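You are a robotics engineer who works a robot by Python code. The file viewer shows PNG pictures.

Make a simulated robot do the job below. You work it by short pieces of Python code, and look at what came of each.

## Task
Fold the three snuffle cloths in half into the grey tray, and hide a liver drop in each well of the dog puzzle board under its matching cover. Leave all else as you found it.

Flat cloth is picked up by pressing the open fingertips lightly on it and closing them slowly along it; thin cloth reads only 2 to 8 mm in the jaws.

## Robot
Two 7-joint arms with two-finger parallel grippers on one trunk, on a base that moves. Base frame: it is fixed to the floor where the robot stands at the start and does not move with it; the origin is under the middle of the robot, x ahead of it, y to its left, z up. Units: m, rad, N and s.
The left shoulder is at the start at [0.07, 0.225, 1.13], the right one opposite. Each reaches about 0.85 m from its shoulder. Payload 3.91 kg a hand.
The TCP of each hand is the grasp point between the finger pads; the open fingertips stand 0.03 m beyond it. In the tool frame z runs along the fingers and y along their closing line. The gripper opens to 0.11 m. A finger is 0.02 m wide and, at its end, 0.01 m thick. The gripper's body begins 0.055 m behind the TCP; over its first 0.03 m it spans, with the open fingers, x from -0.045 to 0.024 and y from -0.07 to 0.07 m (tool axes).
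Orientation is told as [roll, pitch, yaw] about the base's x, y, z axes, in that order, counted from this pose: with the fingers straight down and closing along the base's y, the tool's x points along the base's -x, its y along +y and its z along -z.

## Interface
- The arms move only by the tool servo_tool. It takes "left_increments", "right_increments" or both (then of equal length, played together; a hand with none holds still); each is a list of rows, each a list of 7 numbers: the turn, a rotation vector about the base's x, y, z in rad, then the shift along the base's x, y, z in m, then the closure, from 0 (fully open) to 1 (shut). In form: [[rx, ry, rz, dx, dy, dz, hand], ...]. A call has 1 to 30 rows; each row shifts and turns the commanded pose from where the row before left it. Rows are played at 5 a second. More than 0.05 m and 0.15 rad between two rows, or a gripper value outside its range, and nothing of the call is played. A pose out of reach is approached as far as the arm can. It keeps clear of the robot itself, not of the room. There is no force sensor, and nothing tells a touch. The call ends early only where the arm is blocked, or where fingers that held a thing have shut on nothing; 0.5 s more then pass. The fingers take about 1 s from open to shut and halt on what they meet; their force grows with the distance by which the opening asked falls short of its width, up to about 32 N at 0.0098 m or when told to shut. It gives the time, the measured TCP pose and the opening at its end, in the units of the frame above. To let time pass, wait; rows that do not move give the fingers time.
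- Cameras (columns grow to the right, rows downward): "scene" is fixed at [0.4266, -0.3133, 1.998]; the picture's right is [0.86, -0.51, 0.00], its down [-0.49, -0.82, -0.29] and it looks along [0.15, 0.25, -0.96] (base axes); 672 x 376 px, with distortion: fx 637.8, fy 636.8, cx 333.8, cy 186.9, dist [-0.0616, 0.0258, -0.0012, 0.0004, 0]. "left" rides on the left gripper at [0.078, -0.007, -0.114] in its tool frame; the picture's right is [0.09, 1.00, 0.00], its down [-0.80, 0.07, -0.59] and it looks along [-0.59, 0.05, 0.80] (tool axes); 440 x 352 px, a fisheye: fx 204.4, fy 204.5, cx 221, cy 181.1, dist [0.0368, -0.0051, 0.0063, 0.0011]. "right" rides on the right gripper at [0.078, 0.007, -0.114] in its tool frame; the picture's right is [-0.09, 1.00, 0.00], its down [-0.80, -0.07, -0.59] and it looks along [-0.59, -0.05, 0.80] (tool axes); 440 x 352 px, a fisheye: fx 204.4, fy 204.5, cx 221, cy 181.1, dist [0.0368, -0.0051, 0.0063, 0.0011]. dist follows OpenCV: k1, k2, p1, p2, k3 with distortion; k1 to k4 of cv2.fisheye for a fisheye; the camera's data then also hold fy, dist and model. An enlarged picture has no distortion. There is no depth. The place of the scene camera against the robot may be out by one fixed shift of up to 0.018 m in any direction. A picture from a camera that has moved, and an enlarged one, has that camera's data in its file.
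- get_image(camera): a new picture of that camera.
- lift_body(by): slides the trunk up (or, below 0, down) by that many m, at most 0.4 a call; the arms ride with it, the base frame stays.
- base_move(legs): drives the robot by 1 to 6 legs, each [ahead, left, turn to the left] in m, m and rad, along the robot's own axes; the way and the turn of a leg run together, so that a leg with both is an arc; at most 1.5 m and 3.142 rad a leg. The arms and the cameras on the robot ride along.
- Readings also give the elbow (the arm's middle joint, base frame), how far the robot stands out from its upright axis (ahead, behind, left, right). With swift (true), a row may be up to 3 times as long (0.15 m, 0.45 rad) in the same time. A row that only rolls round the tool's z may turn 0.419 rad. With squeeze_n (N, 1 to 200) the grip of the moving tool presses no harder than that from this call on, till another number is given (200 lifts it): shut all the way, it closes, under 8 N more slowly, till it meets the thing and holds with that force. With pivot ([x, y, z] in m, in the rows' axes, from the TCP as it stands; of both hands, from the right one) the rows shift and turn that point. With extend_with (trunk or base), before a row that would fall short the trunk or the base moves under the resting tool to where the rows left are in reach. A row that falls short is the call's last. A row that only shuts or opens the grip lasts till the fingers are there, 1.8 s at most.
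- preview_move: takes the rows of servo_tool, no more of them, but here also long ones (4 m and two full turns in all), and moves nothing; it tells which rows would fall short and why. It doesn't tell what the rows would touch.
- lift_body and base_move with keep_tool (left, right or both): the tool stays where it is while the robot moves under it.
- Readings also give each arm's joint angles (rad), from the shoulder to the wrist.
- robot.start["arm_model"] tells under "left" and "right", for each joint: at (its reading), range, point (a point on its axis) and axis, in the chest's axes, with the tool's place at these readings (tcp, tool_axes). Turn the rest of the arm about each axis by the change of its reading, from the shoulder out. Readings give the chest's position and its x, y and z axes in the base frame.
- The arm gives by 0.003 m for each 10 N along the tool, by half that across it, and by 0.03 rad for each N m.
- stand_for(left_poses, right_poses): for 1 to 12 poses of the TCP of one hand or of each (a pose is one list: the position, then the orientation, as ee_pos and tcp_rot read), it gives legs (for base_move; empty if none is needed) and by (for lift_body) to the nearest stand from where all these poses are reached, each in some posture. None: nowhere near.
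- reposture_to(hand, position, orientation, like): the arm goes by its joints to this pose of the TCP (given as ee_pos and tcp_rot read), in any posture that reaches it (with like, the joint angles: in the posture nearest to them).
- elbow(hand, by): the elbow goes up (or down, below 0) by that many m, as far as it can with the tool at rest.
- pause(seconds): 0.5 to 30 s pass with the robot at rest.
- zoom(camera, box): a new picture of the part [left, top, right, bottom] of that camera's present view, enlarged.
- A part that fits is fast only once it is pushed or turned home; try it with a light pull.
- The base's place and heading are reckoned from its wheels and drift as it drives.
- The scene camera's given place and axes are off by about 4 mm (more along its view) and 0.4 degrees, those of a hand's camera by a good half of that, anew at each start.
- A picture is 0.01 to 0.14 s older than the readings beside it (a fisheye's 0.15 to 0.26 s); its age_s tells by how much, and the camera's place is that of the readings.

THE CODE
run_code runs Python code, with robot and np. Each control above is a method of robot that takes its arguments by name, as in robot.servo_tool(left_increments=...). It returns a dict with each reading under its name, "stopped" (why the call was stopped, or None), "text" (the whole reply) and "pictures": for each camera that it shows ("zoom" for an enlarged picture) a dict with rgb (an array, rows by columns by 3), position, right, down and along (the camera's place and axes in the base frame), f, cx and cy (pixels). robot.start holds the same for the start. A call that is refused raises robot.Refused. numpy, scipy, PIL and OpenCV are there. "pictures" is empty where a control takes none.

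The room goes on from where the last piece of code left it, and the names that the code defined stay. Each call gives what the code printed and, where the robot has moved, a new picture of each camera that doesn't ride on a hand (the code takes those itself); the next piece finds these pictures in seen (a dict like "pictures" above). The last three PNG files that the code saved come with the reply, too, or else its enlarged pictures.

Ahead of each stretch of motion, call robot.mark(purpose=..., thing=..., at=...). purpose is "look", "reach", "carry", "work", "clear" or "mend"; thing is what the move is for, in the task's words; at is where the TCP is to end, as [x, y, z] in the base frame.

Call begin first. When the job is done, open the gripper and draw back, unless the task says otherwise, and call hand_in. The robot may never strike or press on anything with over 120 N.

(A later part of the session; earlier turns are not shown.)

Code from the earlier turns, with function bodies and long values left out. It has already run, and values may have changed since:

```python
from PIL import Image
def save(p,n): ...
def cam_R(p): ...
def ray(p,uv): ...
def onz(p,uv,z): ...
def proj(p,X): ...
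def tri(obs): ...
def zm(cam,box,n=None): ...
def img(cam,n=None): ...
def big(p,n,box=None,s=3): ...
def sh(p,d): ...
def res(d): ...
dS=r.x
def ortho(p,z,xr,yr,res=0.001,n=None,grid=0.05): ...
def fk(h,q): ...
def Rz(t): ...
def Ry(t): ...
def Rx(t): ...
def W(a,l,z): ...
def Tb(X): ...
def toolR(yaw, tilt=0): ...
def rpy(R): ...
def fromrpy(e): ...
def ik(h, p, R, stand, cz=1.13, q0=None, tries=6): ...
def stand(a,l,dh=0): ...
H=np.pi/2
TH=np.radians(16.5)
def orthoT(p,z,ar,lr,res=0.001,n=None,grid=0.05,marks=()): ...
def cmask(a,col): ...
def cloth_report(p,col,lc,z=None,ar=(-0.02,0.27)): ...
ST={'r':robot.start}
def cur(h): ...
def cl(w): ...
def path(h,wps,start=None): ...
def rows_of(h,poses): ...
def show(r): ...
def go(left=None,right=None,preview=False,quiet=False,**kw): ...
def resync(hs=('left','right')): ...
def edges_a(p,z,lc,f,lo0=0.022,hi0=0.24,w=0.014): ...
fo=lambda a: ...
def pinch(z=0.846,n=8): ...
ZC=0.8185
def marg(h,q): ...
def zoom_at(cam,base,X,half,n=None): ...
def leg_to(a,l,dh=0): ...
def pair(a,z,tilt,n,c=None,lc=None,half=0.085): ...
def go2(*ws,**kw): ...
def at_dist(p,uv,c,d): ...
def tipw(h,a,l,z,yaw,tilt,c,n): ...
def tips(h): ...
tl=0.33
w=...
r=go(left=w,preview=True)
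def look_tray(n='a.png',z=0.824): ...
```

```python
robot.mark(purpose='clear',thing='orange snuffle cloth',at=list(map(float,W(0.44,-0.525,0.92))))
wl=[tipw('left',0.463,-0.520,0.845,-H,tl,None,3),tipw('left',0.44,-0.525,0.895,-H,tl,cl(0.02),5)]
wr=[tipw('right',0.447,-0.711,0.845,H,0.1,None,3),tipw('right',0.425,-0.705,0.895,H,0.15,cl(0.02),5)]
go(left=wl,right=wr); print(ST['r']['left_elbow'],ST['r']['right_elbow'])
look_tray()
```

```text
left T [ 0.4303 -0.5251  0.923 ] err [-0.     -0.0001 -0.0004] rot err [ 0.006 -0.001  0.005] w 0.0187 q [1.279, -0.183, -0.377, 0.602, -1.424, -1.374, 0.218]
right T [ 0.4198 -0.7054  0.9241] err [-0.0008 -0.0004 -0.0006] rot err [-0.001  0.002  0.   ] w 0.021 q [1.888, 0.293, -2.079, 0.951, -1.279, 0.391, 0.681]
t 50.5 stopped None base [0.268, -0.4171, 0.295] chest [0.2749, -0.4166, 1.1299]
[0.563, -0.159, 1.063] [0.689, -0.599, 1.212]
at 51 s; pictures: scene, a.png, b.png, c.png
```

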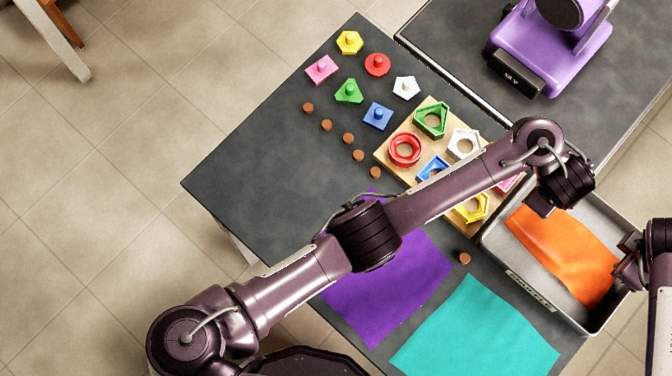

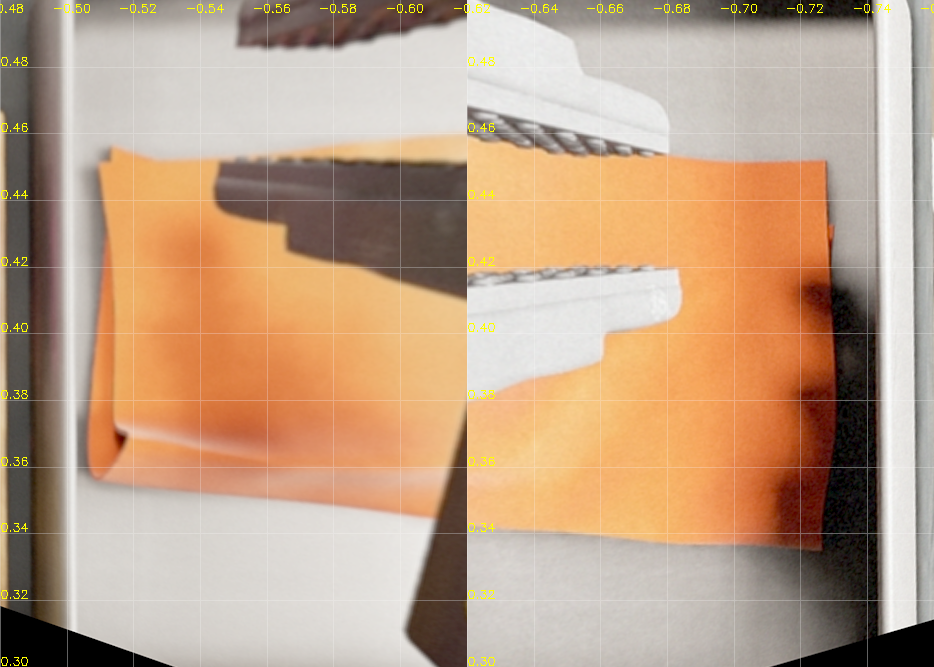

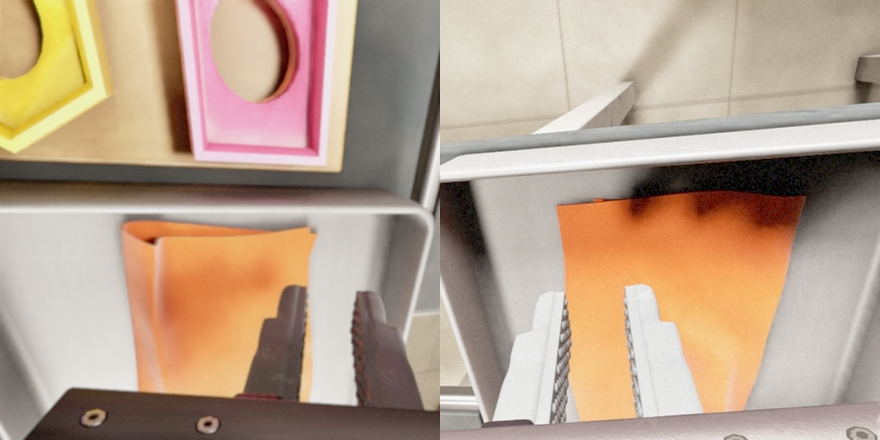

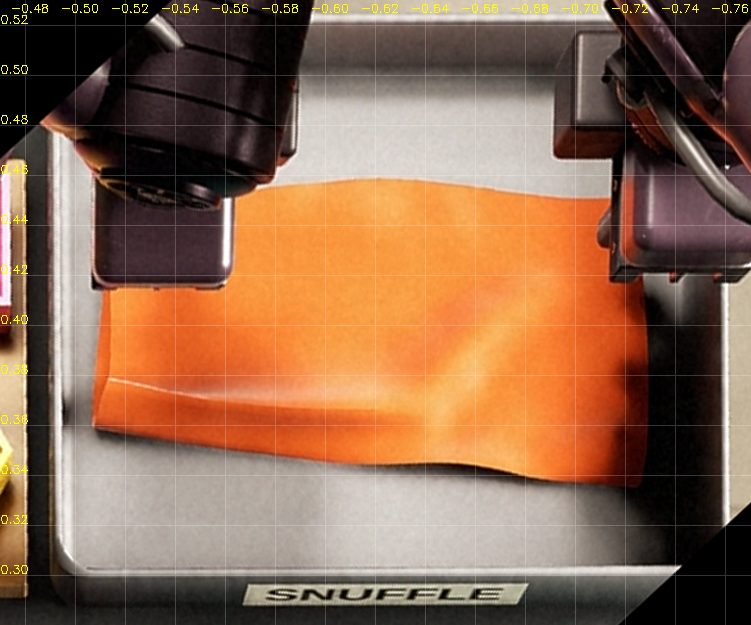

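```python
PP={'left':(0.136+0.005,-0.379+0.085),'right':(0.126+0.005,-0.379-0.085)}
dth=np.arctan2(PP['right'][0]-PP['left'][0],0.17); print(np.degrees(dth))
robot.mark(purpose='reach',thing='purple snuffle cloth',at=list(map(float,W(*PP['left'],0.848))))
r=robot.elbow(hand='left',by=0.16); ST['r']=r; show(r); print(r['left_elbow'])
```

```text
-3.366460663429804
left T [ 0.4298 -0.525   0.9239] err [-0.0005  0.      0.0005] rot err [ 0.005 -0.     0.004] w 0.0187 q [1.939, -0.147, -2.276, 0.885, -1.007, 0.449, 1.15]
right T [ 0.4199 -0.7055  0.9239] err [-0.0006 -0.0005 -0.0008] rot err [-0.001  0.002  0.   ] w 0.021 q [1.899, 0.288, -2.11, 0.962, -1.257, 0.412, 0.698]
t 53.5 stopped None base [0.268, -0.4171, 0.295] chest [0.2749, -0.4166, 1.131]
[0.555, -0.158, 1.225]
at 53 s; pictures: scene
```

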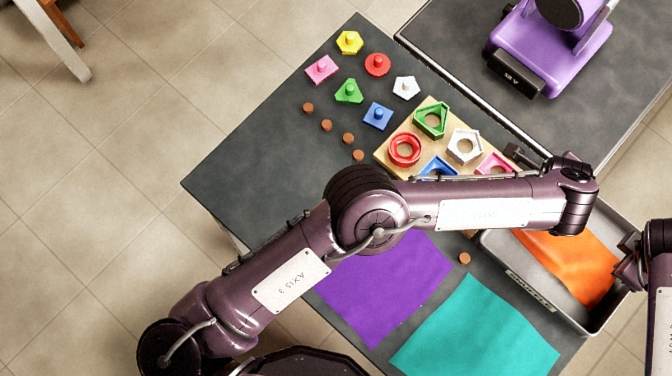

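```python
dy=-0.056; OFF=0.010
PP={'left':(0.136+OFF,-0.379+0.085),'right':(0.126+OFF,-0.379-0.085)}
wl=[tipw('left',0.26,-0.39,0.90,-H+dy/2,0.13,cl(0.035),8),tipw('left',*PP['left'],0.858,-H+dy,0,cl(0.045),8)]
wr=[tipw('right',0.255,-0.565,0.90,H+dy/2,0.06,cl(0.035),8),tipw('right',*PP['right'],0.858,H+dy,0,cl(0.045),8)]
r=go(left=wl,right=wr,preview=True)
go(left=wl,right=wr)
L9=img('left');R9=img('right')
print('L'); b1=cloth_report(L9,'p',-0.379); print('R'); b2=cloth_report(R9,'p',-0.379)
Image.fromarray(np.hstack([b1,b2])).save('a.png')
z_=zm('scene',[490,170,650,330]); orthoT(sh(z_,dS+Rz(TH)@[0.005,-0.001,0]),0.824,(0.28,0.53),(-0.77,-0.47),0.0004,'c.png',grid=0.02);
```

```text
left 16 rows; max step 0.0367 0.034
right 16 rows; max step 0.0362 0.016
every row is in reach
left T [ 0.146  -0.2936  0.8885] err [0.     0.0004 0.0005] rot err [ 0.001 -0.004  0.004] w 0.0442 q [2.264, 0.899, -2.297, 2.197, -1.206, 0.237, 1.134]
right T [ 0.1358 -0.4649  0.888 ] err [-0.0002 -0.0009  0.    ] rot err [ 0.    -0.002 -0.004] w 0.0455 q [1.948, 0.056, -1.855, 1.792, -1.232, 0.304, 1.799]
t 57.9 stopped None base [0.268, -0.4171, 0.295] chest [0.2725, -0.4148, 1.1297]
L
  l -0.284: a 0.1310..0.2470 mid 0.1890 len 0.1160
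  l -0.294: a 0.1330..0.2470 mid 0.1900 len 0.1140
  l -0.309: a 0.1220..0.2470 mid 0.1845 len 0.1250
  l -0.339: a 0.1125..0.2480 mid 0.1802 len 0.1355
  l -0.379: a 0.1040..0.2485 mid 0.1762 len 0.1445
  a 0.128: l -0.3815..-0.2730 mid -0.3273
  a 0.180: l -0.3840..-0.2735 mid -0.3288
  a 0.215: l -0.3380..-0.2745 mid -0.3063
R
  l -0.379: a 0.0260..0.1900 mid 0.1080 len 0.1640
  l -0.419: a 0.0250..0.2450 mid 0.1350 len 0.2200
  l -0.449: a 0.0235..0.2395 mid 0.1315 len 0.2160
  l -0.464: a 0.0215..0.2380 mid 0.1297 len 0.2165
  l -0.474: a 0.0195..0.2365 mid 0.1280 len 0.2170
  a 0.040: l -0.4845..-0.3675 mid -0.4260
  a 0.080: l -0.4885..-0.4315 mid -0.4600
  a 0.128: l -0.4955..-0.3720 mid -0.4338
  a 0.180: l -0.4965..-0.3745 mid -0.4355
  a 0.215: l -0.4940..-0.4175 mid -0.4558
at 58 s; pictures: scene, a.png, c.png
```

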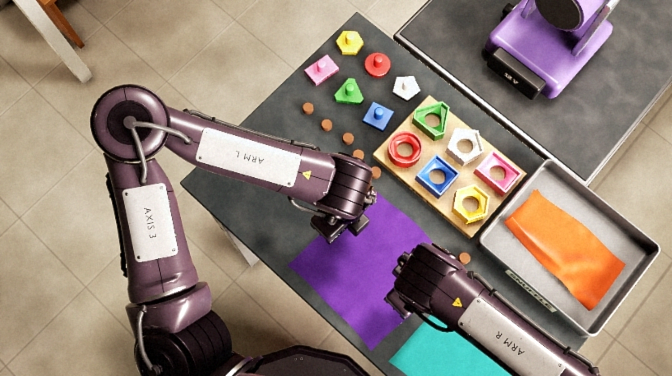

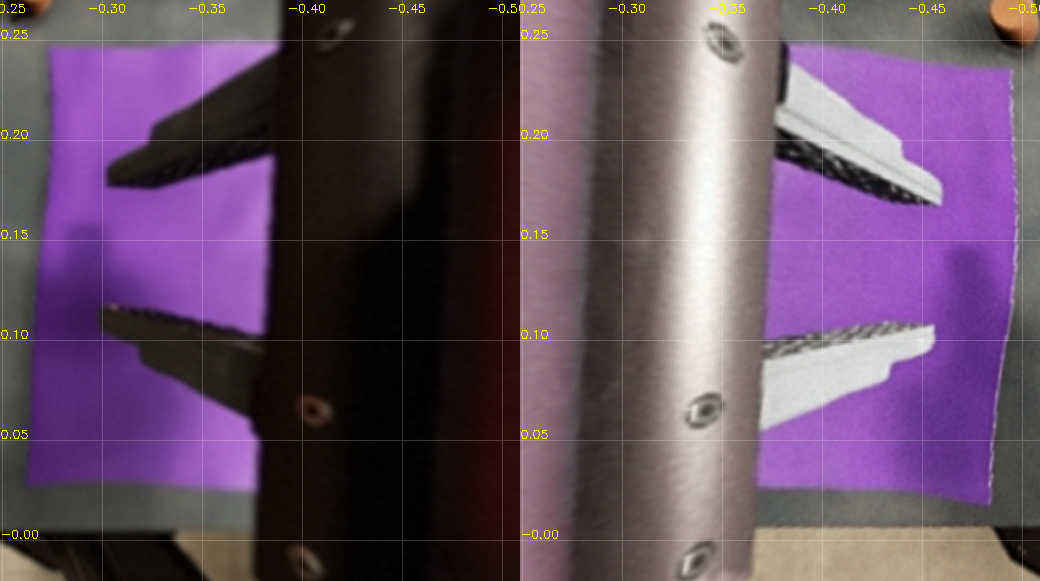

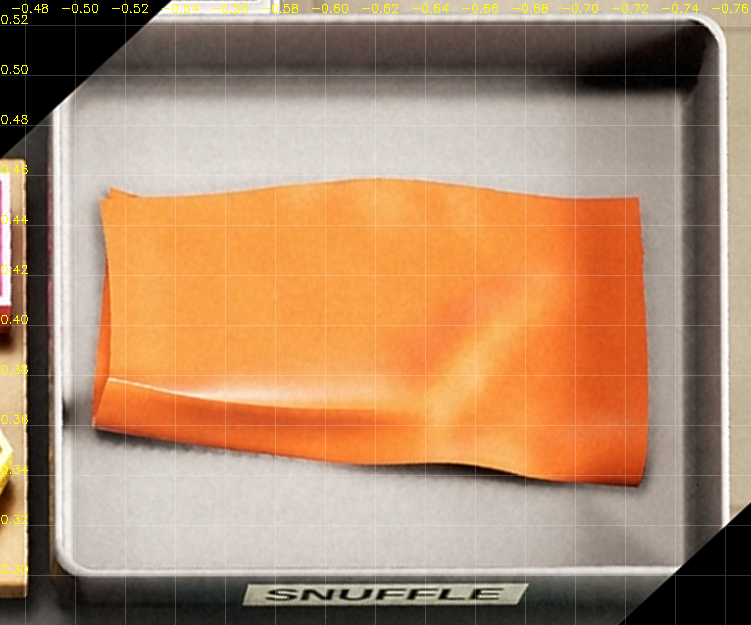

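```python
PP={'left':(0.148,-0.2965),'right':(0.140,-0.4665)}
def press(PP):
    return go(**{h:[(W(*PP[h],0.856),None,None,4),(W(*PP[h],0.8452),None,None,3)] for h in PP})
def pinch(PP):
    return go(**{h:[(W(*PP[h],0.8466),None,1.0,8),(None,None,1.0,1)] for h in PP})
press(PP)
robot.mark(purpose='work',thing='purple snuffle cloth: pinch its midline',at=list(map(float,W(*PP['left'],0.848))))
pinch(PP)
L10=img('left');R10=img('right')
b1=orthoT(L10,ZC,(0,0.27),(-0.38,-0.25),0.0005)[3];b2=orthoT(R10,ZC,(0,0.27),(-0.51,-0.38),0.0005)[3]
Image.fromarray(np.hstack([b1,b2])).save('a.png')
a=zm('left',[170,100,280,190]);b=zm('right',[170,100,280,190]);Image.fromarray(np.hstack([a['rgb'],b['rgb']])).save('b.png')
```

```text
left T [ 0.1479 -0.2957  0.8478] err [-0.0001  0.0008  0.0026] rot err [ 0.001 -0.003 -0.   ] w 0.0442 q [2.066, 0.908, -2.224, 2.15, -1.201, 0.108, 1.105]
right T [ 0.1395 -0.4666  0.8479] err [-0.0005 -0.0001  0.0027] rot err [-0.001 -0.002 -0.004] w 0.0425 q [1.883, 0.033, -1.936, 1.763, -1.166, 0.236, 1.785]
t 59.8 stopped None base [0.268, -0.4171, 0.295] chest [0.2713, -0.4149, 1.1309]
left T [ 0.1484 -0.2962  0.8479] err [0.0004 0.0003 0.0013] rot err [-0.    -0.007  0.002] w 0.0025 q [2.065, 0.913, -2.222, 2.154, -1.201, 0.105, 1.108]
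right T [ 0.1395 -0.4663  0.848 ] err [-0.0005  0.0002  0.0014] rot err [-0.005 -0.001 -0.004] w 0.009 q [1.883, 0.026, -1.934, 1.758, -1.171, 0.241, 1.785]
t 72.8 stopped None base [0.268, -0.4172, 0.295] chest [0.272, -0.415, 1.1307]
at 73 s; pictures: scene, a.png, b.png
```

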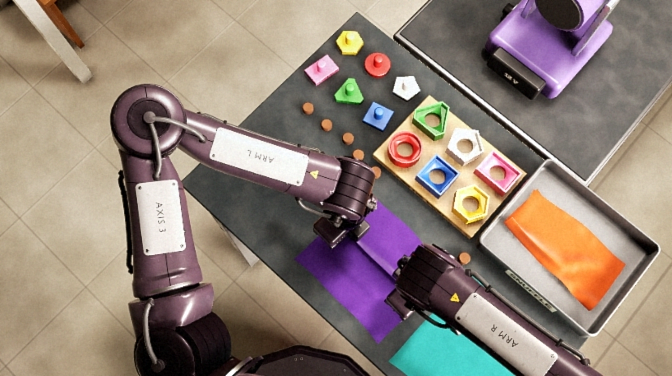

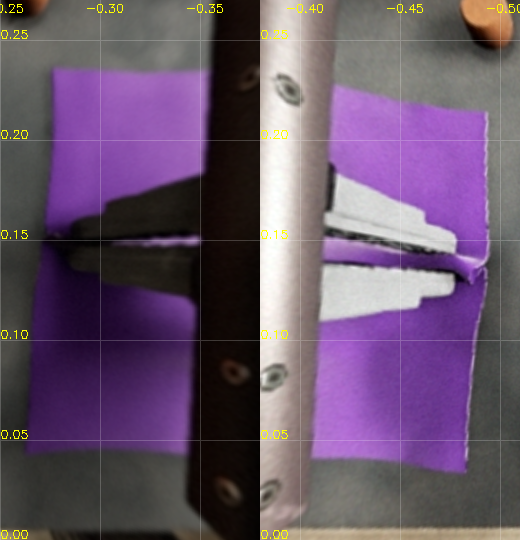

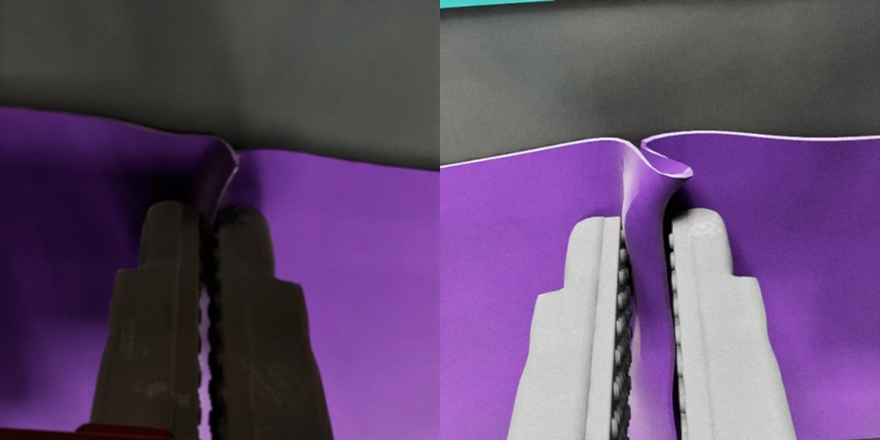

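```python
robot.mark(purpose='work',thing='purple snuffle cloth: lift so it folds in half',at=list(map(float,W(0.16,-0.30,1.0))))
go(left=[(W(0.146,-0.2965,0.93),None,None,6),(W(0.165,-0.315,1.0),toolR(-H+dy,0.08),None,5)],right=[(W(0.138,-0.4665,0.93),None,None,6),(W(0.157,-0.485,1.0),toolR(H+dy,0.08),None,5)])
a=zm('left',[140,70,300,210]);b=zm('right',[140,70,300,210])
Image.fromarray(np.hstack([a['rgb'],b['rgb']])).save('a.png')
zm('scene',[290,170,480,350],'c.png');
```

```text
left T [ 0.1645 -0.3144  1.0003] err [-0.0005  0.0006  0.0003] rot err [-0.    -0.     0.002] w 0.0025 q [2.484, 0.838, -2.154, 2.157, -1.34, 0.475, 1.157]
right T [ 0.1567 -0.4854  1.0003] err [-0.0003 -0.0004  0.0003] rot err [-0.002 -0.003 -0.005] w 0.0088 q [2.274, 0.133, -1.845, 1.826, -1.232, 0.546, 1.765]
t 75.5 stopped None base [0.268, -0.4171, 0.295] chest [0.272, -0.415, 1.1298]
at 77 s; pictures: scene, a.png, c.png
```

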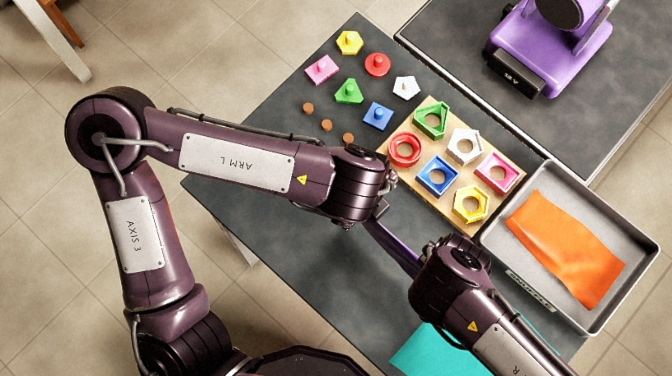

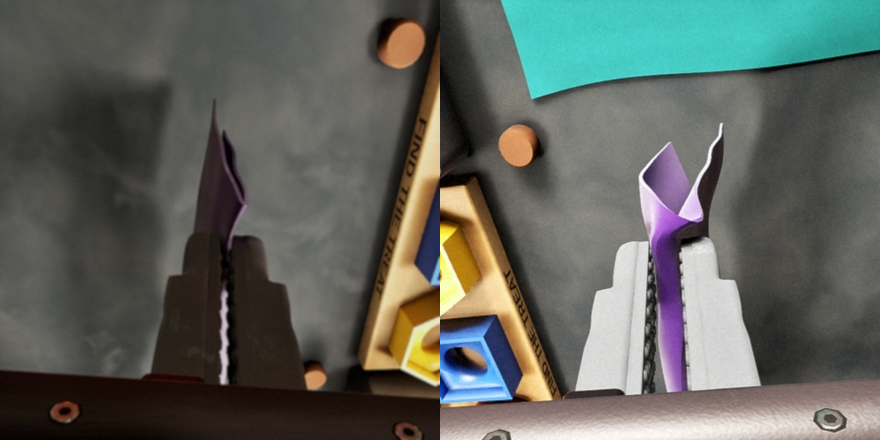

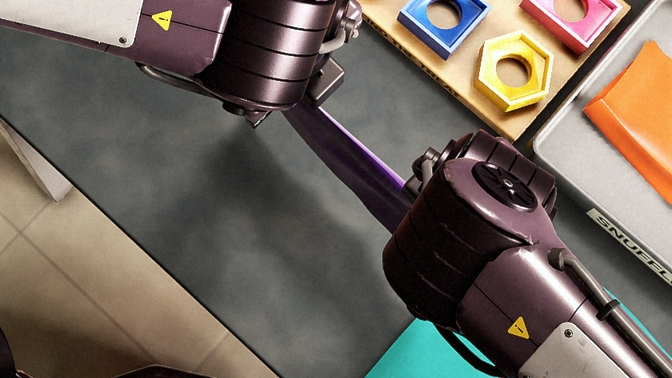

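```python
LT=-0.621
robot.mark(purpose='carry',thing='purple snuffle cloth: lay it folded in the grey tray',at=list(map(float,pair(0.365,0.848,0.3,1)['left'][0])))
ws=[pair(0.26,0.992,0.18,5,lc=-0.50),pair(0.43,0.988,0.34,7,lc=LT+0.004),pair(0.464,0.95,0.4,5)]
r=go2(*ws,preview=True)
go2(*ws)
a=zm('left',[150,60,290,200]);b=zm('right',[160,60,300,200])
Image.fromarray(np.hstack([a['rgb'],b['rgb']])).save('a.png')
```

```text
left 17 rows; max step 0.0359 0.03
right 17 rows; max step 0.0373 0.03
every row is in reach
left T [ 0.4517 -0.5355  0.978 ] err [-0.0006  0.0005  0.0004] rot err [ 0.001 -0.003 -0.003] w 0.0025 q [1.951, -0.201, -2.199, 0.71, -1.108, 0.44, 1.019]
right T [ 0.4518 -0.7059  0.9771] err [-0.0005  0.0001 -0.0005] rot err [-0. -0.  0.] w 0.0085 q [2.059, 0.354, -2.208, 1.15, -1.035, 0.305, 0.86]
t 81.5 stopped None base [0.268, -0.4171, 0.295] chest [0.2747, -0.4165, 1.1308]
at 82 s; pictures: scene, a.png
```

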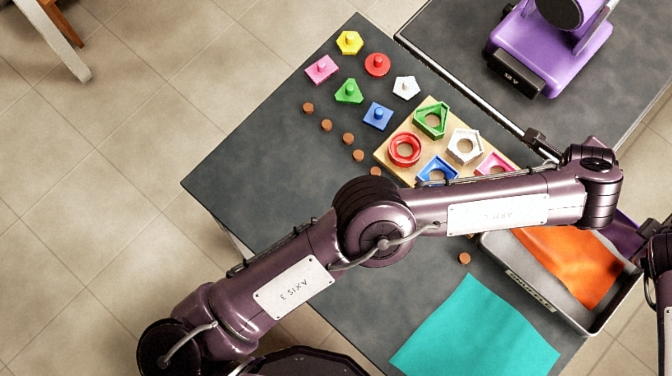

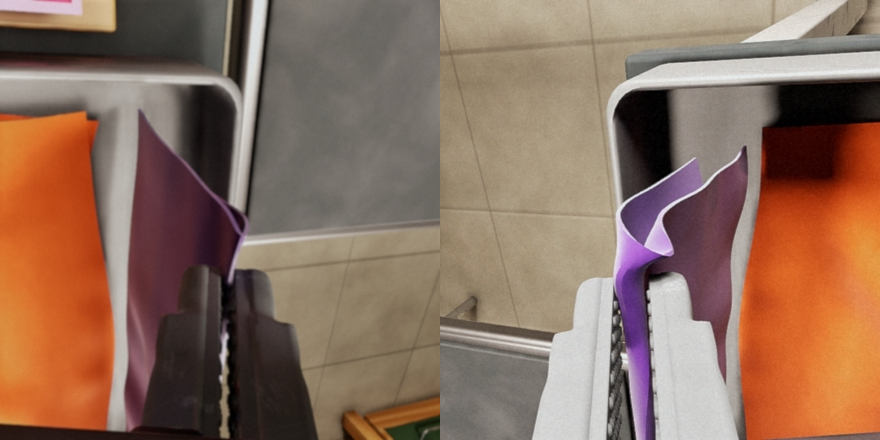

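```python
go2(pair(0.458,0.931,0.4,3),pair(0.436,0.906,0.38,3),pair(0.398,0.871,0.32,4),pair(0.368,0.847,0.25,5))
look_tray()
```

```text
left T [ 0.3601 -0.5354  0.8757] err [-0.0005  0.0006 -0.0004] rot err [-0.002 -0.001 -0.005] w 0.0025 q [1.861, -0.009, -2.065, 1.157, -1.119, 0.225, 1.203]
right T [ 0.3596 -0.7061  0.8757] err [-0.001  -0.0001 -0.0004] rot err [-0.002 -0.002  0.   ] w 0.0085 q [1.965, 0.518, -2.178, 1.497, -1.042, 0.154, 0.986]
t 85.7 stopped None base [0.268, -0.4171, 0.295] chest [0.2745, -0.4169, 1.1308]
at 86 s; pictures: scene, a.png, b.png, c.png
```

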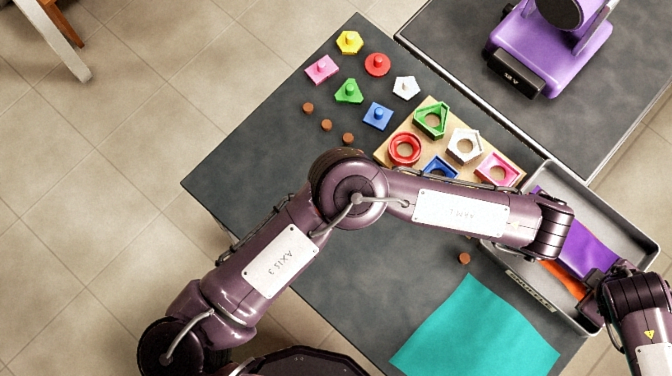

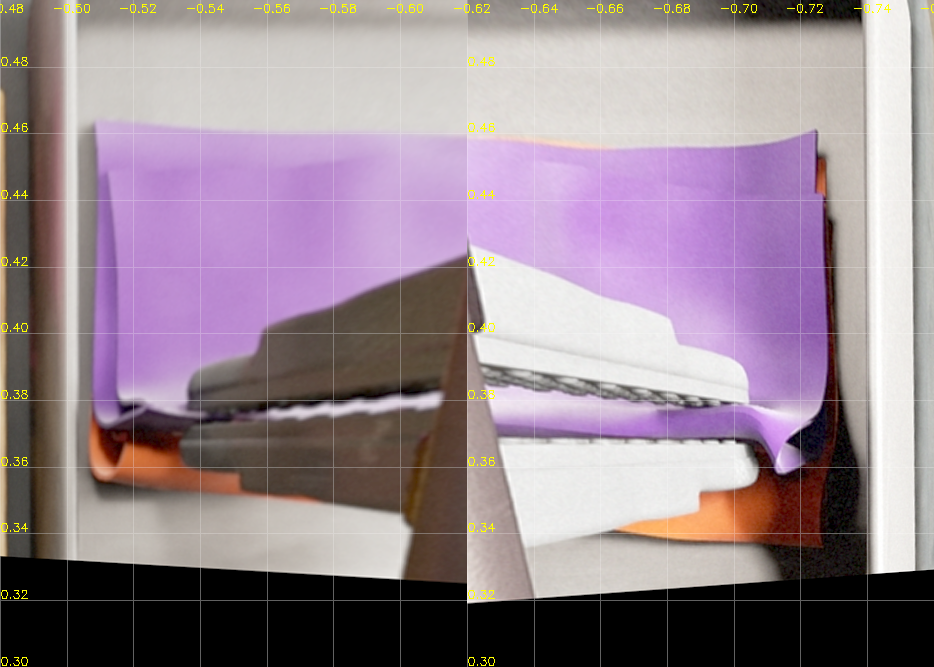

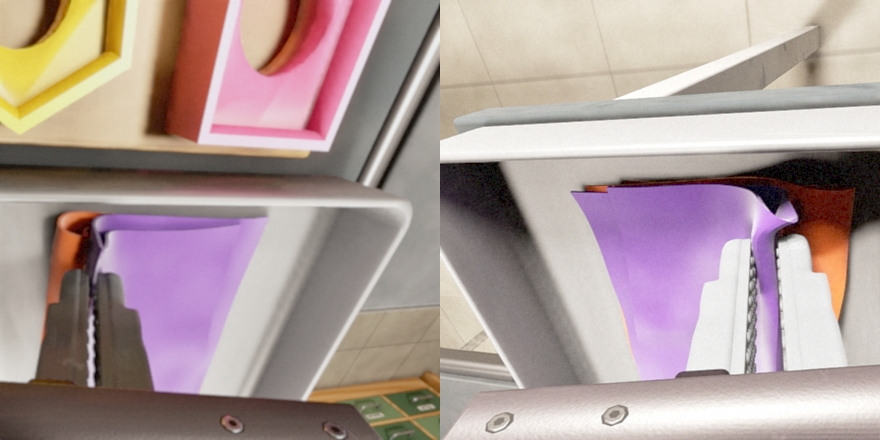

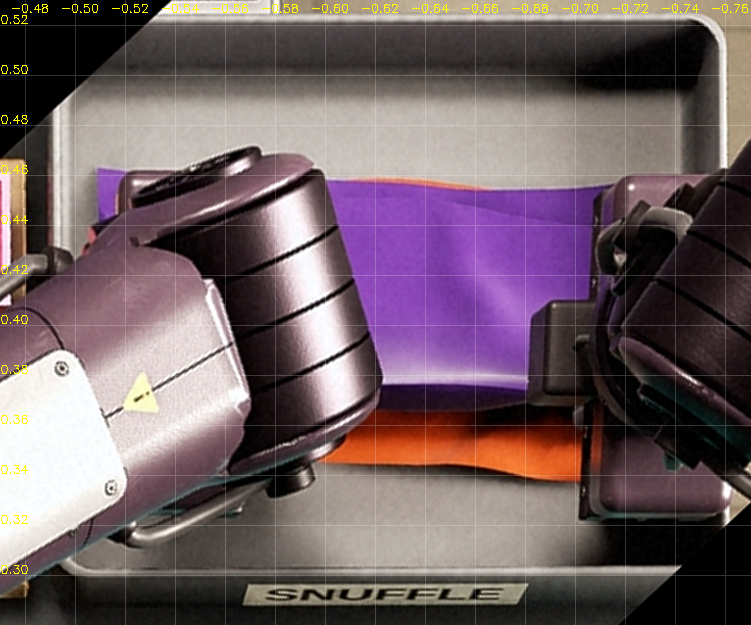

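```python
robot.mark(purpose='clear',thing='purple snuffle cloth',at=list(map(float,pair(0.335,0.90,0.25,1)['left'][0])))
go2(pair(0.361,0.846,0.27,3,cl(0.028)),pair(0.353,0.858,0.27,3,cl(0.03)),pair(0.335,0.897,0.22,4,cl(0.034)))
look_tray()
```

```text
left T [ 0.328  -0.5349  0.9261] err [-0.0005  0.0011 -0.0002] rot err [ 0.004 -0.006 -0.   ] w 0.0335 q [1.976, 0.045, -2.0, 1.307, -1.206, 0.276, 1.271]
right T [ 0.3278 -0.7057  0.9262] err [-0.0007  0.0003 -0.0001] rot err [ 0.003 -0.002  0.002] w 0.033 q [2.089, 0.579, -2.145, 1.627, -1.148, 0.22, 1.026]
t 88.2 stopped None base [0.268, -0.4171, 0.295] chest [0.2741, -0.4168, 1.1305]
at 88 s; pictures: scene, a.png, b.png, c.png
```

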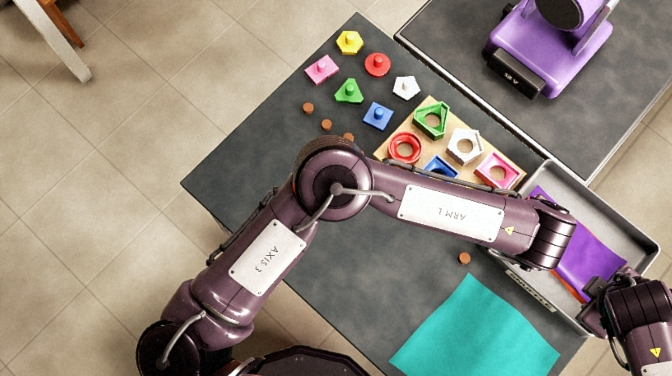

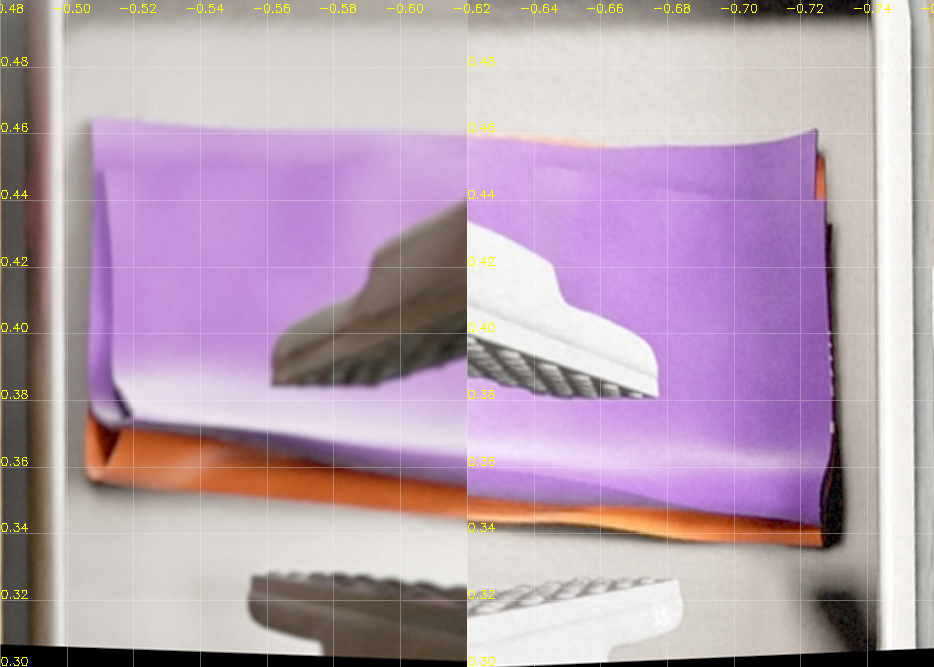

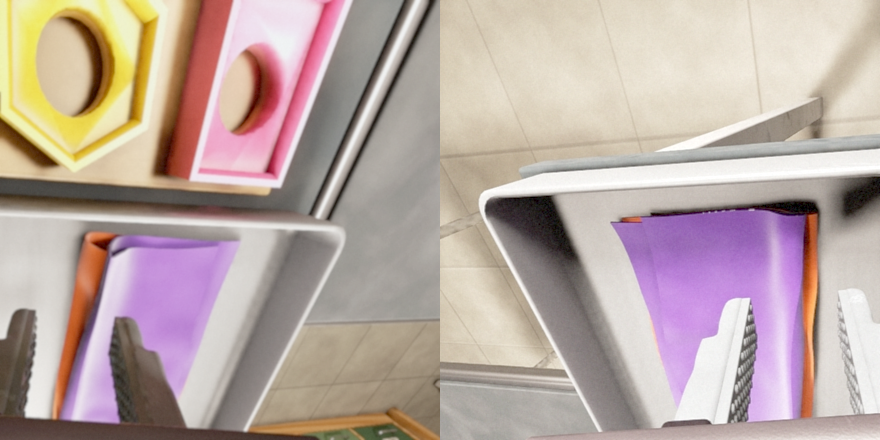

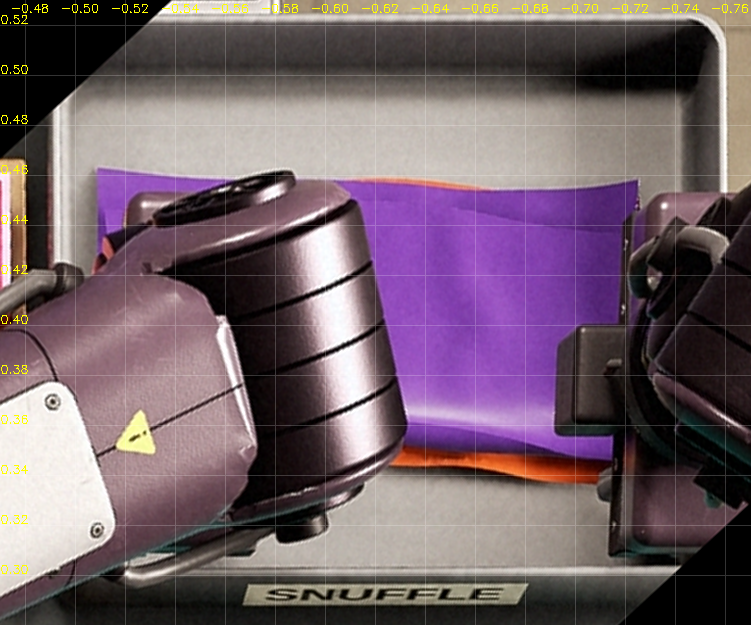

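```python
dy=-0.012
PP={'left':(0.136+0.009,-0.629+0.085),'right':(0.134+0.009,-0.629-0.085)}
robot.mark(purpose='reach',thing='teal snuffle cloth',at=list(map(float,W(*PP['left'],0.848))))
wl=[tipw('left',0.24,-0.54,0.897,-H+dy/2,0.1,cl(0.04),4),tipw('left',*PP['left'],0.858,-H+dy,0,cl(0.045),6)]
wr=[tipw('right',0.24,-0.71,0.897,H+dy/2,0.1,cl(0.04),4),tipw('right',*PP['right'],0.858,H+dy,0,cl(0.045),6)]
go(left=wl,right=wr)
L11=img('left');R11=img('right')
print('L'); b1=cloth_report(L11,'t',-0.629); print('R'); b2=cloth_report(R11,'t',-0.629)
Image.fromarray(np.hstack([b1,b2])).save('a.png')
z_=zm('scene',[490,170,650,330]); orthoT(sh(z_,dS+Rz(TH)@[0.005,-0.001,0]),0.824,(0.28,0.53),(-0.77,-0.47),0.0004,'c.png',grid=0.02);
a=zoom_at('left',L11,W(0.38,-0.6,0.84),60);b=zoom_at('right',R11,W(0.38,-0.62,0.84),60)
Image.fromarray(np.hstack([a['rgb'],b['rgb']])).save('b.png')
```

```text
left T [ 0.1445 -0.5433  0.8879] err [-0.0005  0.0007 -0.0001] rot err [ 0.001 -0.002  0.002] w 0.0445 q [1.986, 0.148, -1.913, 1.864, -1.187, 0.309, 1.691]
right T [ 0.1423 -0.7141  0.8879] err [-0.0007 -0.0001 -0.0001] rot err [0.002 0.001 0.001] w 0.044 q [2.128, 0.846, -2.129, 2.203, -1.257, 0.213, 1.304]
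t 91.0 stopped None base [0.268, -0.4171, 0.295] chest [0.2732, -0.4174, 1.1312]
L
  l -0.534: a 0.0260..0.2435 mid 0.1347 len 0.2175
  l -0.544: a 0.0275..0.2440 mid 0.1357 len 0.2165
  l -0.559: a 0.0285..0.2450 mid 0.1367 len 0.2165
  l -0.589: a 0.0265..0.2475 mid 0.1370 len 0.2210
  l -0.629: a 0.0255..0.2490 mid 0.1372 len 0.2235
  a 0.040: l -0.6300..-0.5155 mid -0.5728
  a 0.080: l -0.5850..-0.5145 mid -0.5497
  a 0.128: l -0.6305..-0.5165 mid -0.5735
  a 0.180: l -0.6310..-0.5195 mid -0.5753
  a 0.215: l -0.5840..-0.5190 mid -0.5515
R
  l -0.629: a 0.0265..0.2500 mid 0.1382 len 0.2235
  l -0.669: a 0.0275..0.2465 mid 0.1370 len 0.2190
  l -0.699: a 0.0255..0.2420 mid 0.1337 len 0.2165
  l -0.714: a 0.0235..0.2410 mid 0.1322 len 0.2175
  l -0.724: a 0.0225..0.2410 mid 0.1317 len 0.2185
  a 0.040: l -0.7350..-0.6215 mid -0.6783
  a 0.080: l -0.7370..-0.6685 mid -0.7028
  a 0.128: l -0.7425..-0.6215 mid -0.6820
  a 0.180: l -0.7420..-0.6225 mid -0.6823
  a 0.215: l -0.7390..-0.6665 mid -0.7028
at 91 s; pictures: scene, a.png, c.png, b.png
```

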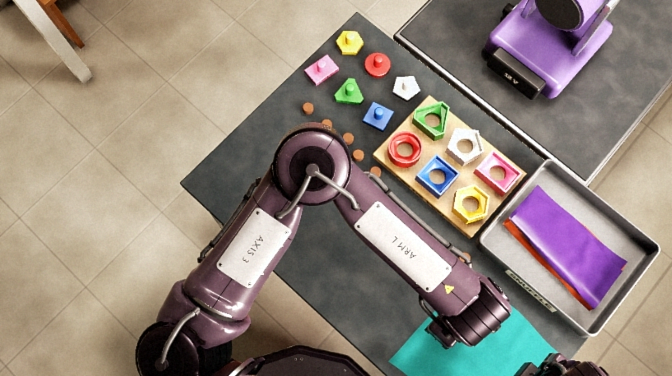

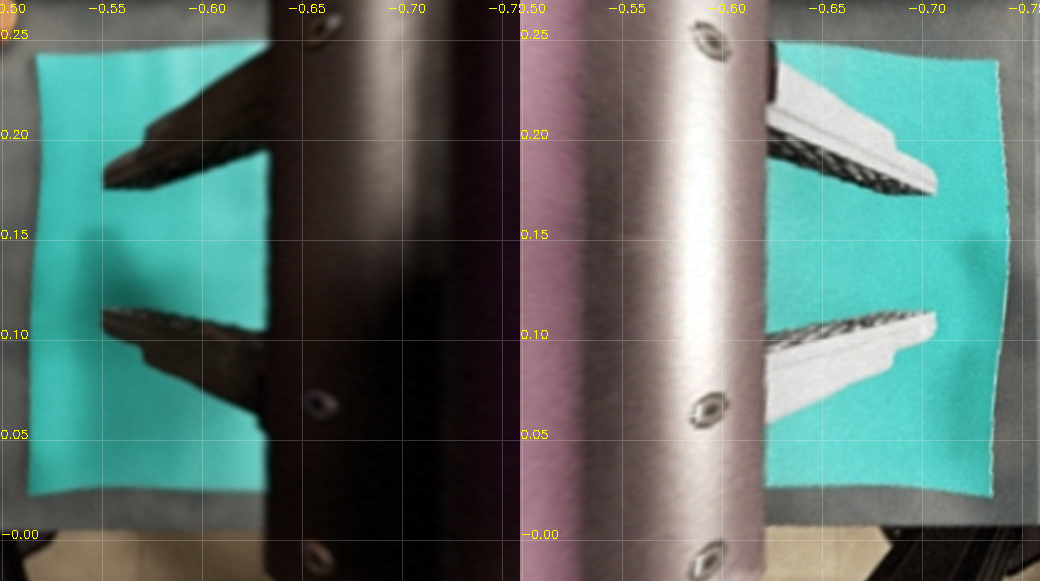

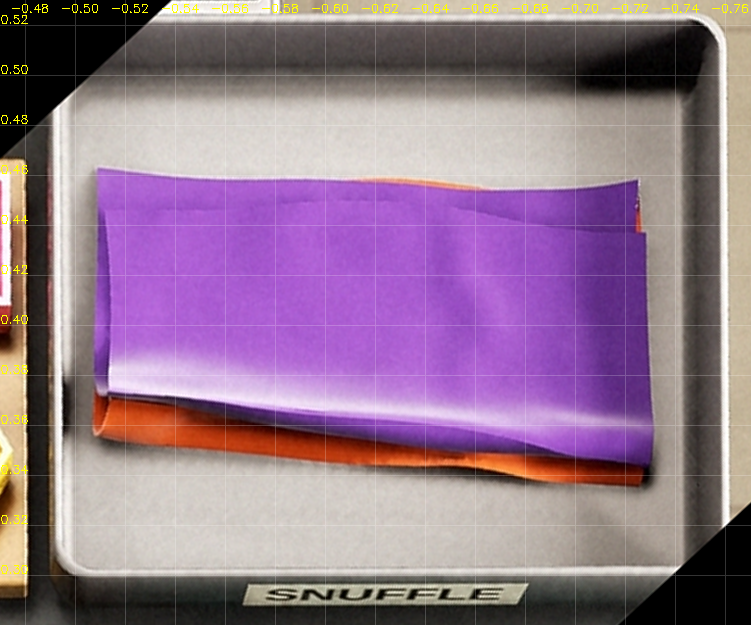

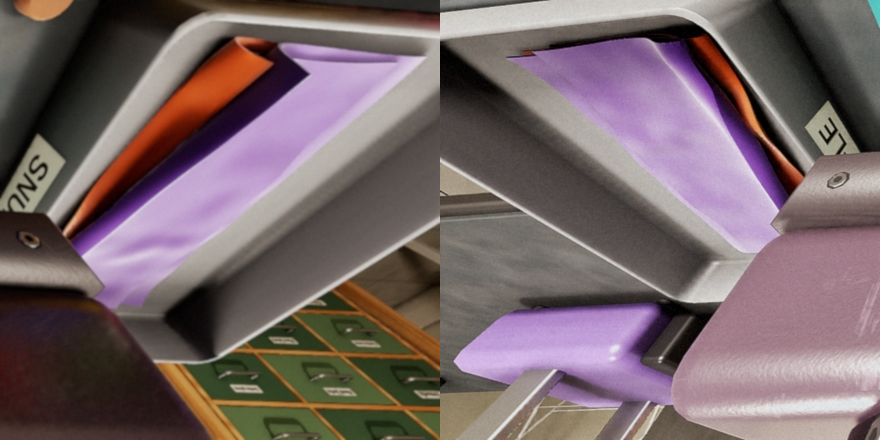

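```python
zs=sh(z_,dS+Rz(TH)@[0.005,-0.001,0])
for n,uv,t in (('purple apex',(311,73),(0.372,-0.513)),('orange foot',(234,38),(0.356,-0.509)),('purple corner',(424,57),(0.4625,-0.509))):
    X,rr=tri([(a,uv),(zs,proj(zs,W(*t,0.824)))]);print(n,Tb(X),rr)
PP={'left':(0.1357+0.009,-0.5445),'right':(0.1325+0.009,-0.7145)}
press(PP)
robot.mark(purpose='work',thing='teal snuffle cloth: pinch its midline',at=list(map(float,W(*PP['left'],0.848))))
go(**{h:[(W(*PP[h],0.846),None,cl(0.034),1),(W(*PP[h],0.8462),None,cl(0.023),1),(W(*PP[h],0.8464),None,cl(0.012),1),(W(*PP[h],0.8466),None,1.0,1)] for h in PP})
L10=img('left');R10=img('right')
b1=orthoT(L10,ZC,(0,0.27),(-0.63,-0.5),0.0005)[3];b2=orthoT(R10,ZC,(0,0.27),(-0.76,-0.63),0.0005)[3]
Image.fromarray(np.hstack([b1,b2])).save('a.png')
a=zm('left',[170,100,280,190]);b=zm('right',[170,100,280,190]);Image.fromarray(np.hstack([a['rgb'],b['rgb']])).save('b.png')
```

```text
purple apex [ 0.3584 -0.5106  0.8604] [0.001 0.001]
orange foot [ 0.3548 -0.5073  0.8281] [0.0015 0.0015]
purple corner [ 0.4621 -0.5085  0.8249] [0.0004 0.0004]
left T [ 0.1442 -0.5441  0.8477] err [-0.0005  0.0004  0.0025] rot err [-0.001 -0.004  0.002] w 0.0445 q [1.922, 0.115, -1.983, 1.84, -1.124, 0.236, 1.689]
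right T [ 0.1413 -0.714   0.848 ] err [-0.0002  0.0005  0.0028] rot err [ 0.001 -0.002  0.001] w 0.044 q [2.028, 0.829, -2.168, 2.175, -1.196, 0.106, 1.29]
t 92.7 stopped None base [0.268, -0.4172, 0.295] chest [0.2719, -0.4175, 1.1304]
left T [ 0.1434 -0.544   0.8478] err [-0.0013  0.0005  0.0012] rot err [ 0.004  0.001 -0.   ] w 0.0025 q [1.922, 0.113, -1.981, 1.838, -1.129, 0.239, 1.691]
right T [ 0.1415 -0.7137  0.8481] err [0.     0.0008 0.0015] rot err [ 0.001 -0.002  0.003] w 0.0035 q [2.028, 0.829, -2.166, 2.176, -1.197, 0.106, 1.292]
t 100.3 stopped None base [0.268, -0.4172, 0.295] chest [0.2723, -0.4176, 1.1301]
at 100 s; pictures: scene, a.png, b.png
```

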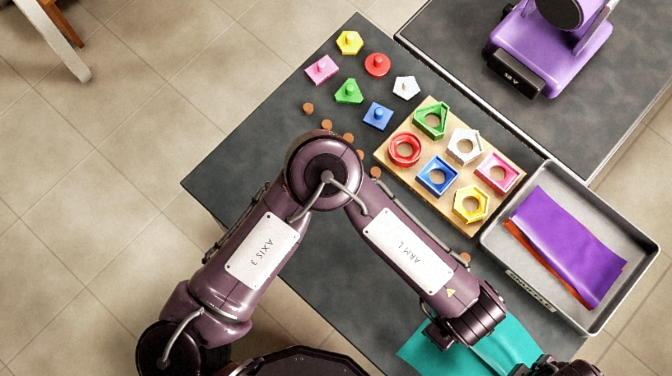

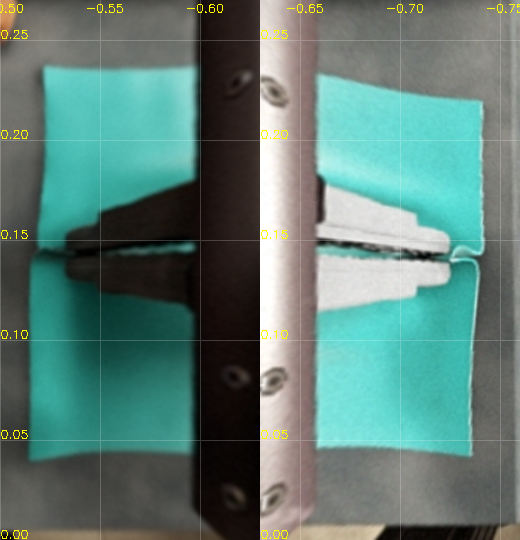

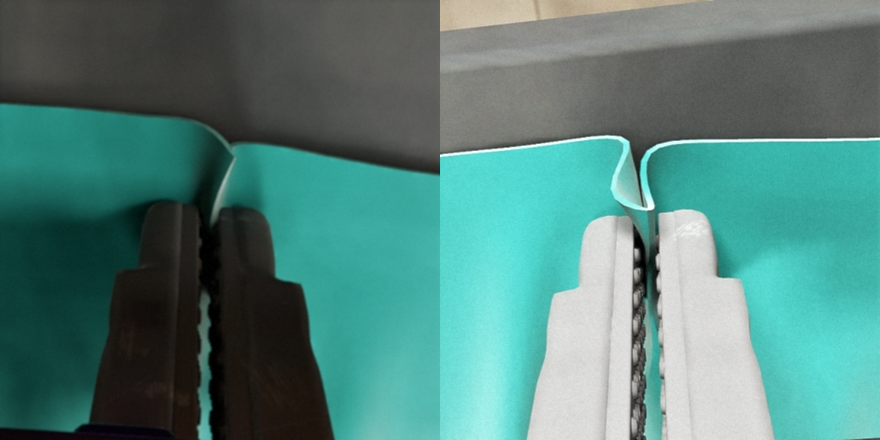

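```python
robot.mark(purpose='work',thing='teal snuffle cloth: lift so it folds in half',at=list(map(float,W(0.17,-0.542,1.005))))
go(left=[(W(0.143,-0.5445,0.93),None,None,6),(W(0.17,-0.542,1.005),toolR(-H+dy,0.08),None,5)],right=[(W(0.14,-0.7145,0.93),None,None,6),(W(0.167,-0.712,1.005),toolR(H+dy,0.08),None,5)])
a0=zm('left',[140,70,300,210]);b0=zm('right',[140,70,300,210])
if ST['r']['stopped'] is None and min(ST['r']['left_width'],ST['r']['right_width'])>0.0012:
    robot.mark(purpose='carry',thing='teal snuffle cloth: lay it folded in the grey tray',at=list(map(float,pair(0.352,0.838,0.25,1)['left'][0])))
    go2(pair(0.26,0.992,0.18,4,lc=LT-0.003),pair(0.43,0.988,0.34,6),pair(0.464,0.95,0.4,5))
a=zm('left',[150,60,290,200]);b=zm('right',[160,60,300,200])
Image.fromarray(np.vstack([np.hstack([a0['rgb'],b0['rgb']]),np.hstack([a['rgb'],b['rgb']])])).save('a.png')
```

```text
left T [ 0.1694 -0.5413  1.0053] err [-0.0006  0.0007  0.0003] rot err [ 0.002  0.004 -0.   ] w 0.0025 q [2.318, 0.159, -1.904, 1.822, -1.192, 0.583, 1.648]
right T [ 0.1673 -0.7117  1.0044] err [ 0.0003  0.0003 -0.0006] rot err [0.003 0.002 0.001] w 0.0027 q [2.477, 0.792, -2.135, 2.147, -1.323, 0.496, 1.271]
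t 103.1 stopped None base [0.268, -0.4172, 0.295] chest [0.273, -0.4173, 1.1301]
left T [ 0.4517 -0.5359  0.9774] err [-0.0006  0.0001 -0.0002] rot err [ 0.001  0.002 -0.002] w 0.0025 q [1.957, -0.208, -2.225, 0.71, -1.094, 0.466, 1.033]
right T [ 0.452  -0.7059  0.977 ] err [-0.0003  0.0001 -0.0006] rot err [-0.002  0.001 -0.004] w 0.0027 q [2.035, 0.361, -2.159, 1.134, -1.073, 0.279, 0.833]
t 107.4 stopped None base [0.268, -0.4172, 0.295] chest [0.2749, -0.4168, 1.1304]
at 108 s; pictures: scene, a.png
```

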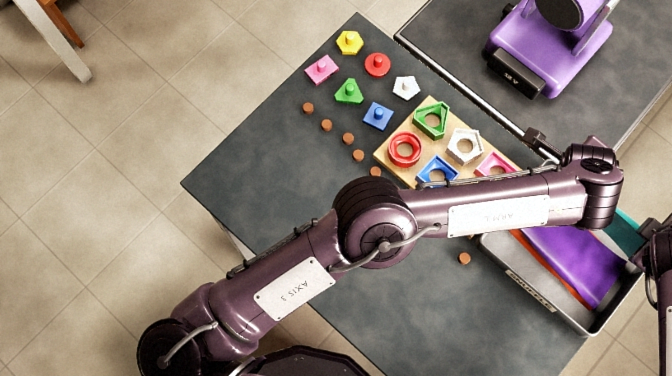

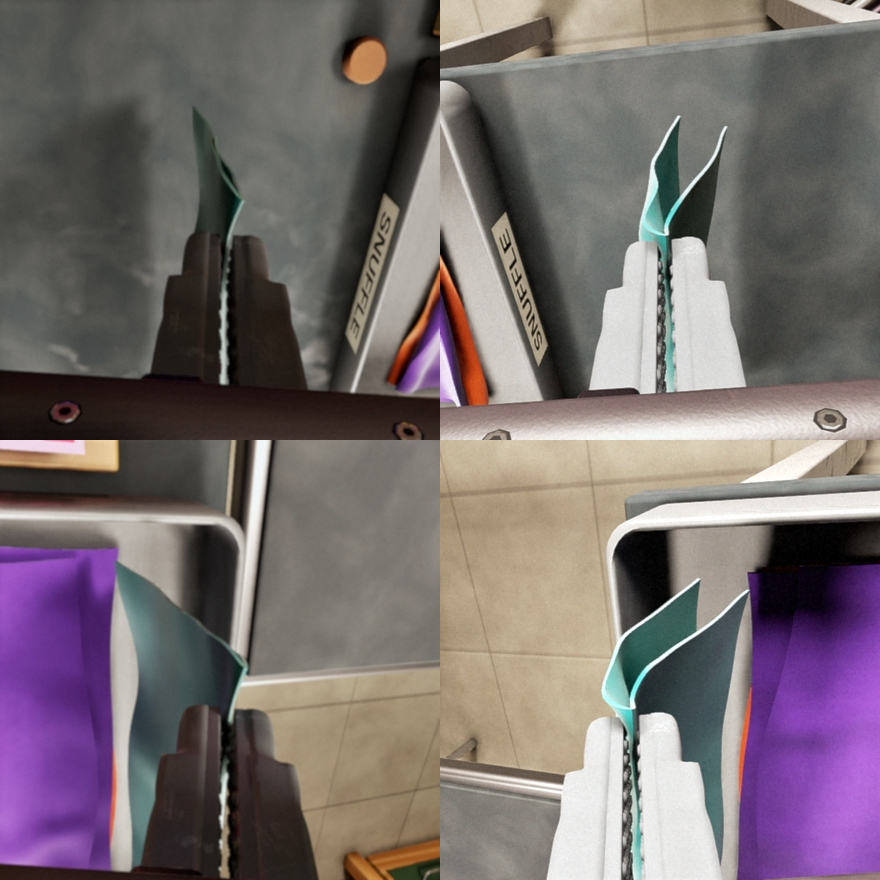

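```python
go2(pair(0.459,0.932,0.4,3),pair(0.435,0.911,0.38,3),pair(0.398,0.883,0.33,4),pair(0.372,0.867,0.28,3),pair(0.353,0.84,0.25,4))
look_tray()
```

```text
left T [ 0.344  -0.5342  0.8694] err [-0.0015  0.0018  0.0003] rot err [-0.001  0.004 -0.003] w 0.0025 q [1.857, 0.023, -2.044, 1.237, -1.129, 0.183, 1.241]
right T [ 0.3442 -0.7057  0.869 ] err [-0.0013  0.0003 -0.0001] rot err [ 0.001 -0.005  0.   ] w 0.003 q [1.955, 0.56, -2.159, 1.567, -1.051, 0.105, 1.009]
t 111.8 stopped None base [0.268, -0.4171, 0.295] chest [0.2744, -0.4169, 1.1306]
at 112 s; pictures: scene, a.png, b.png, c.png
```

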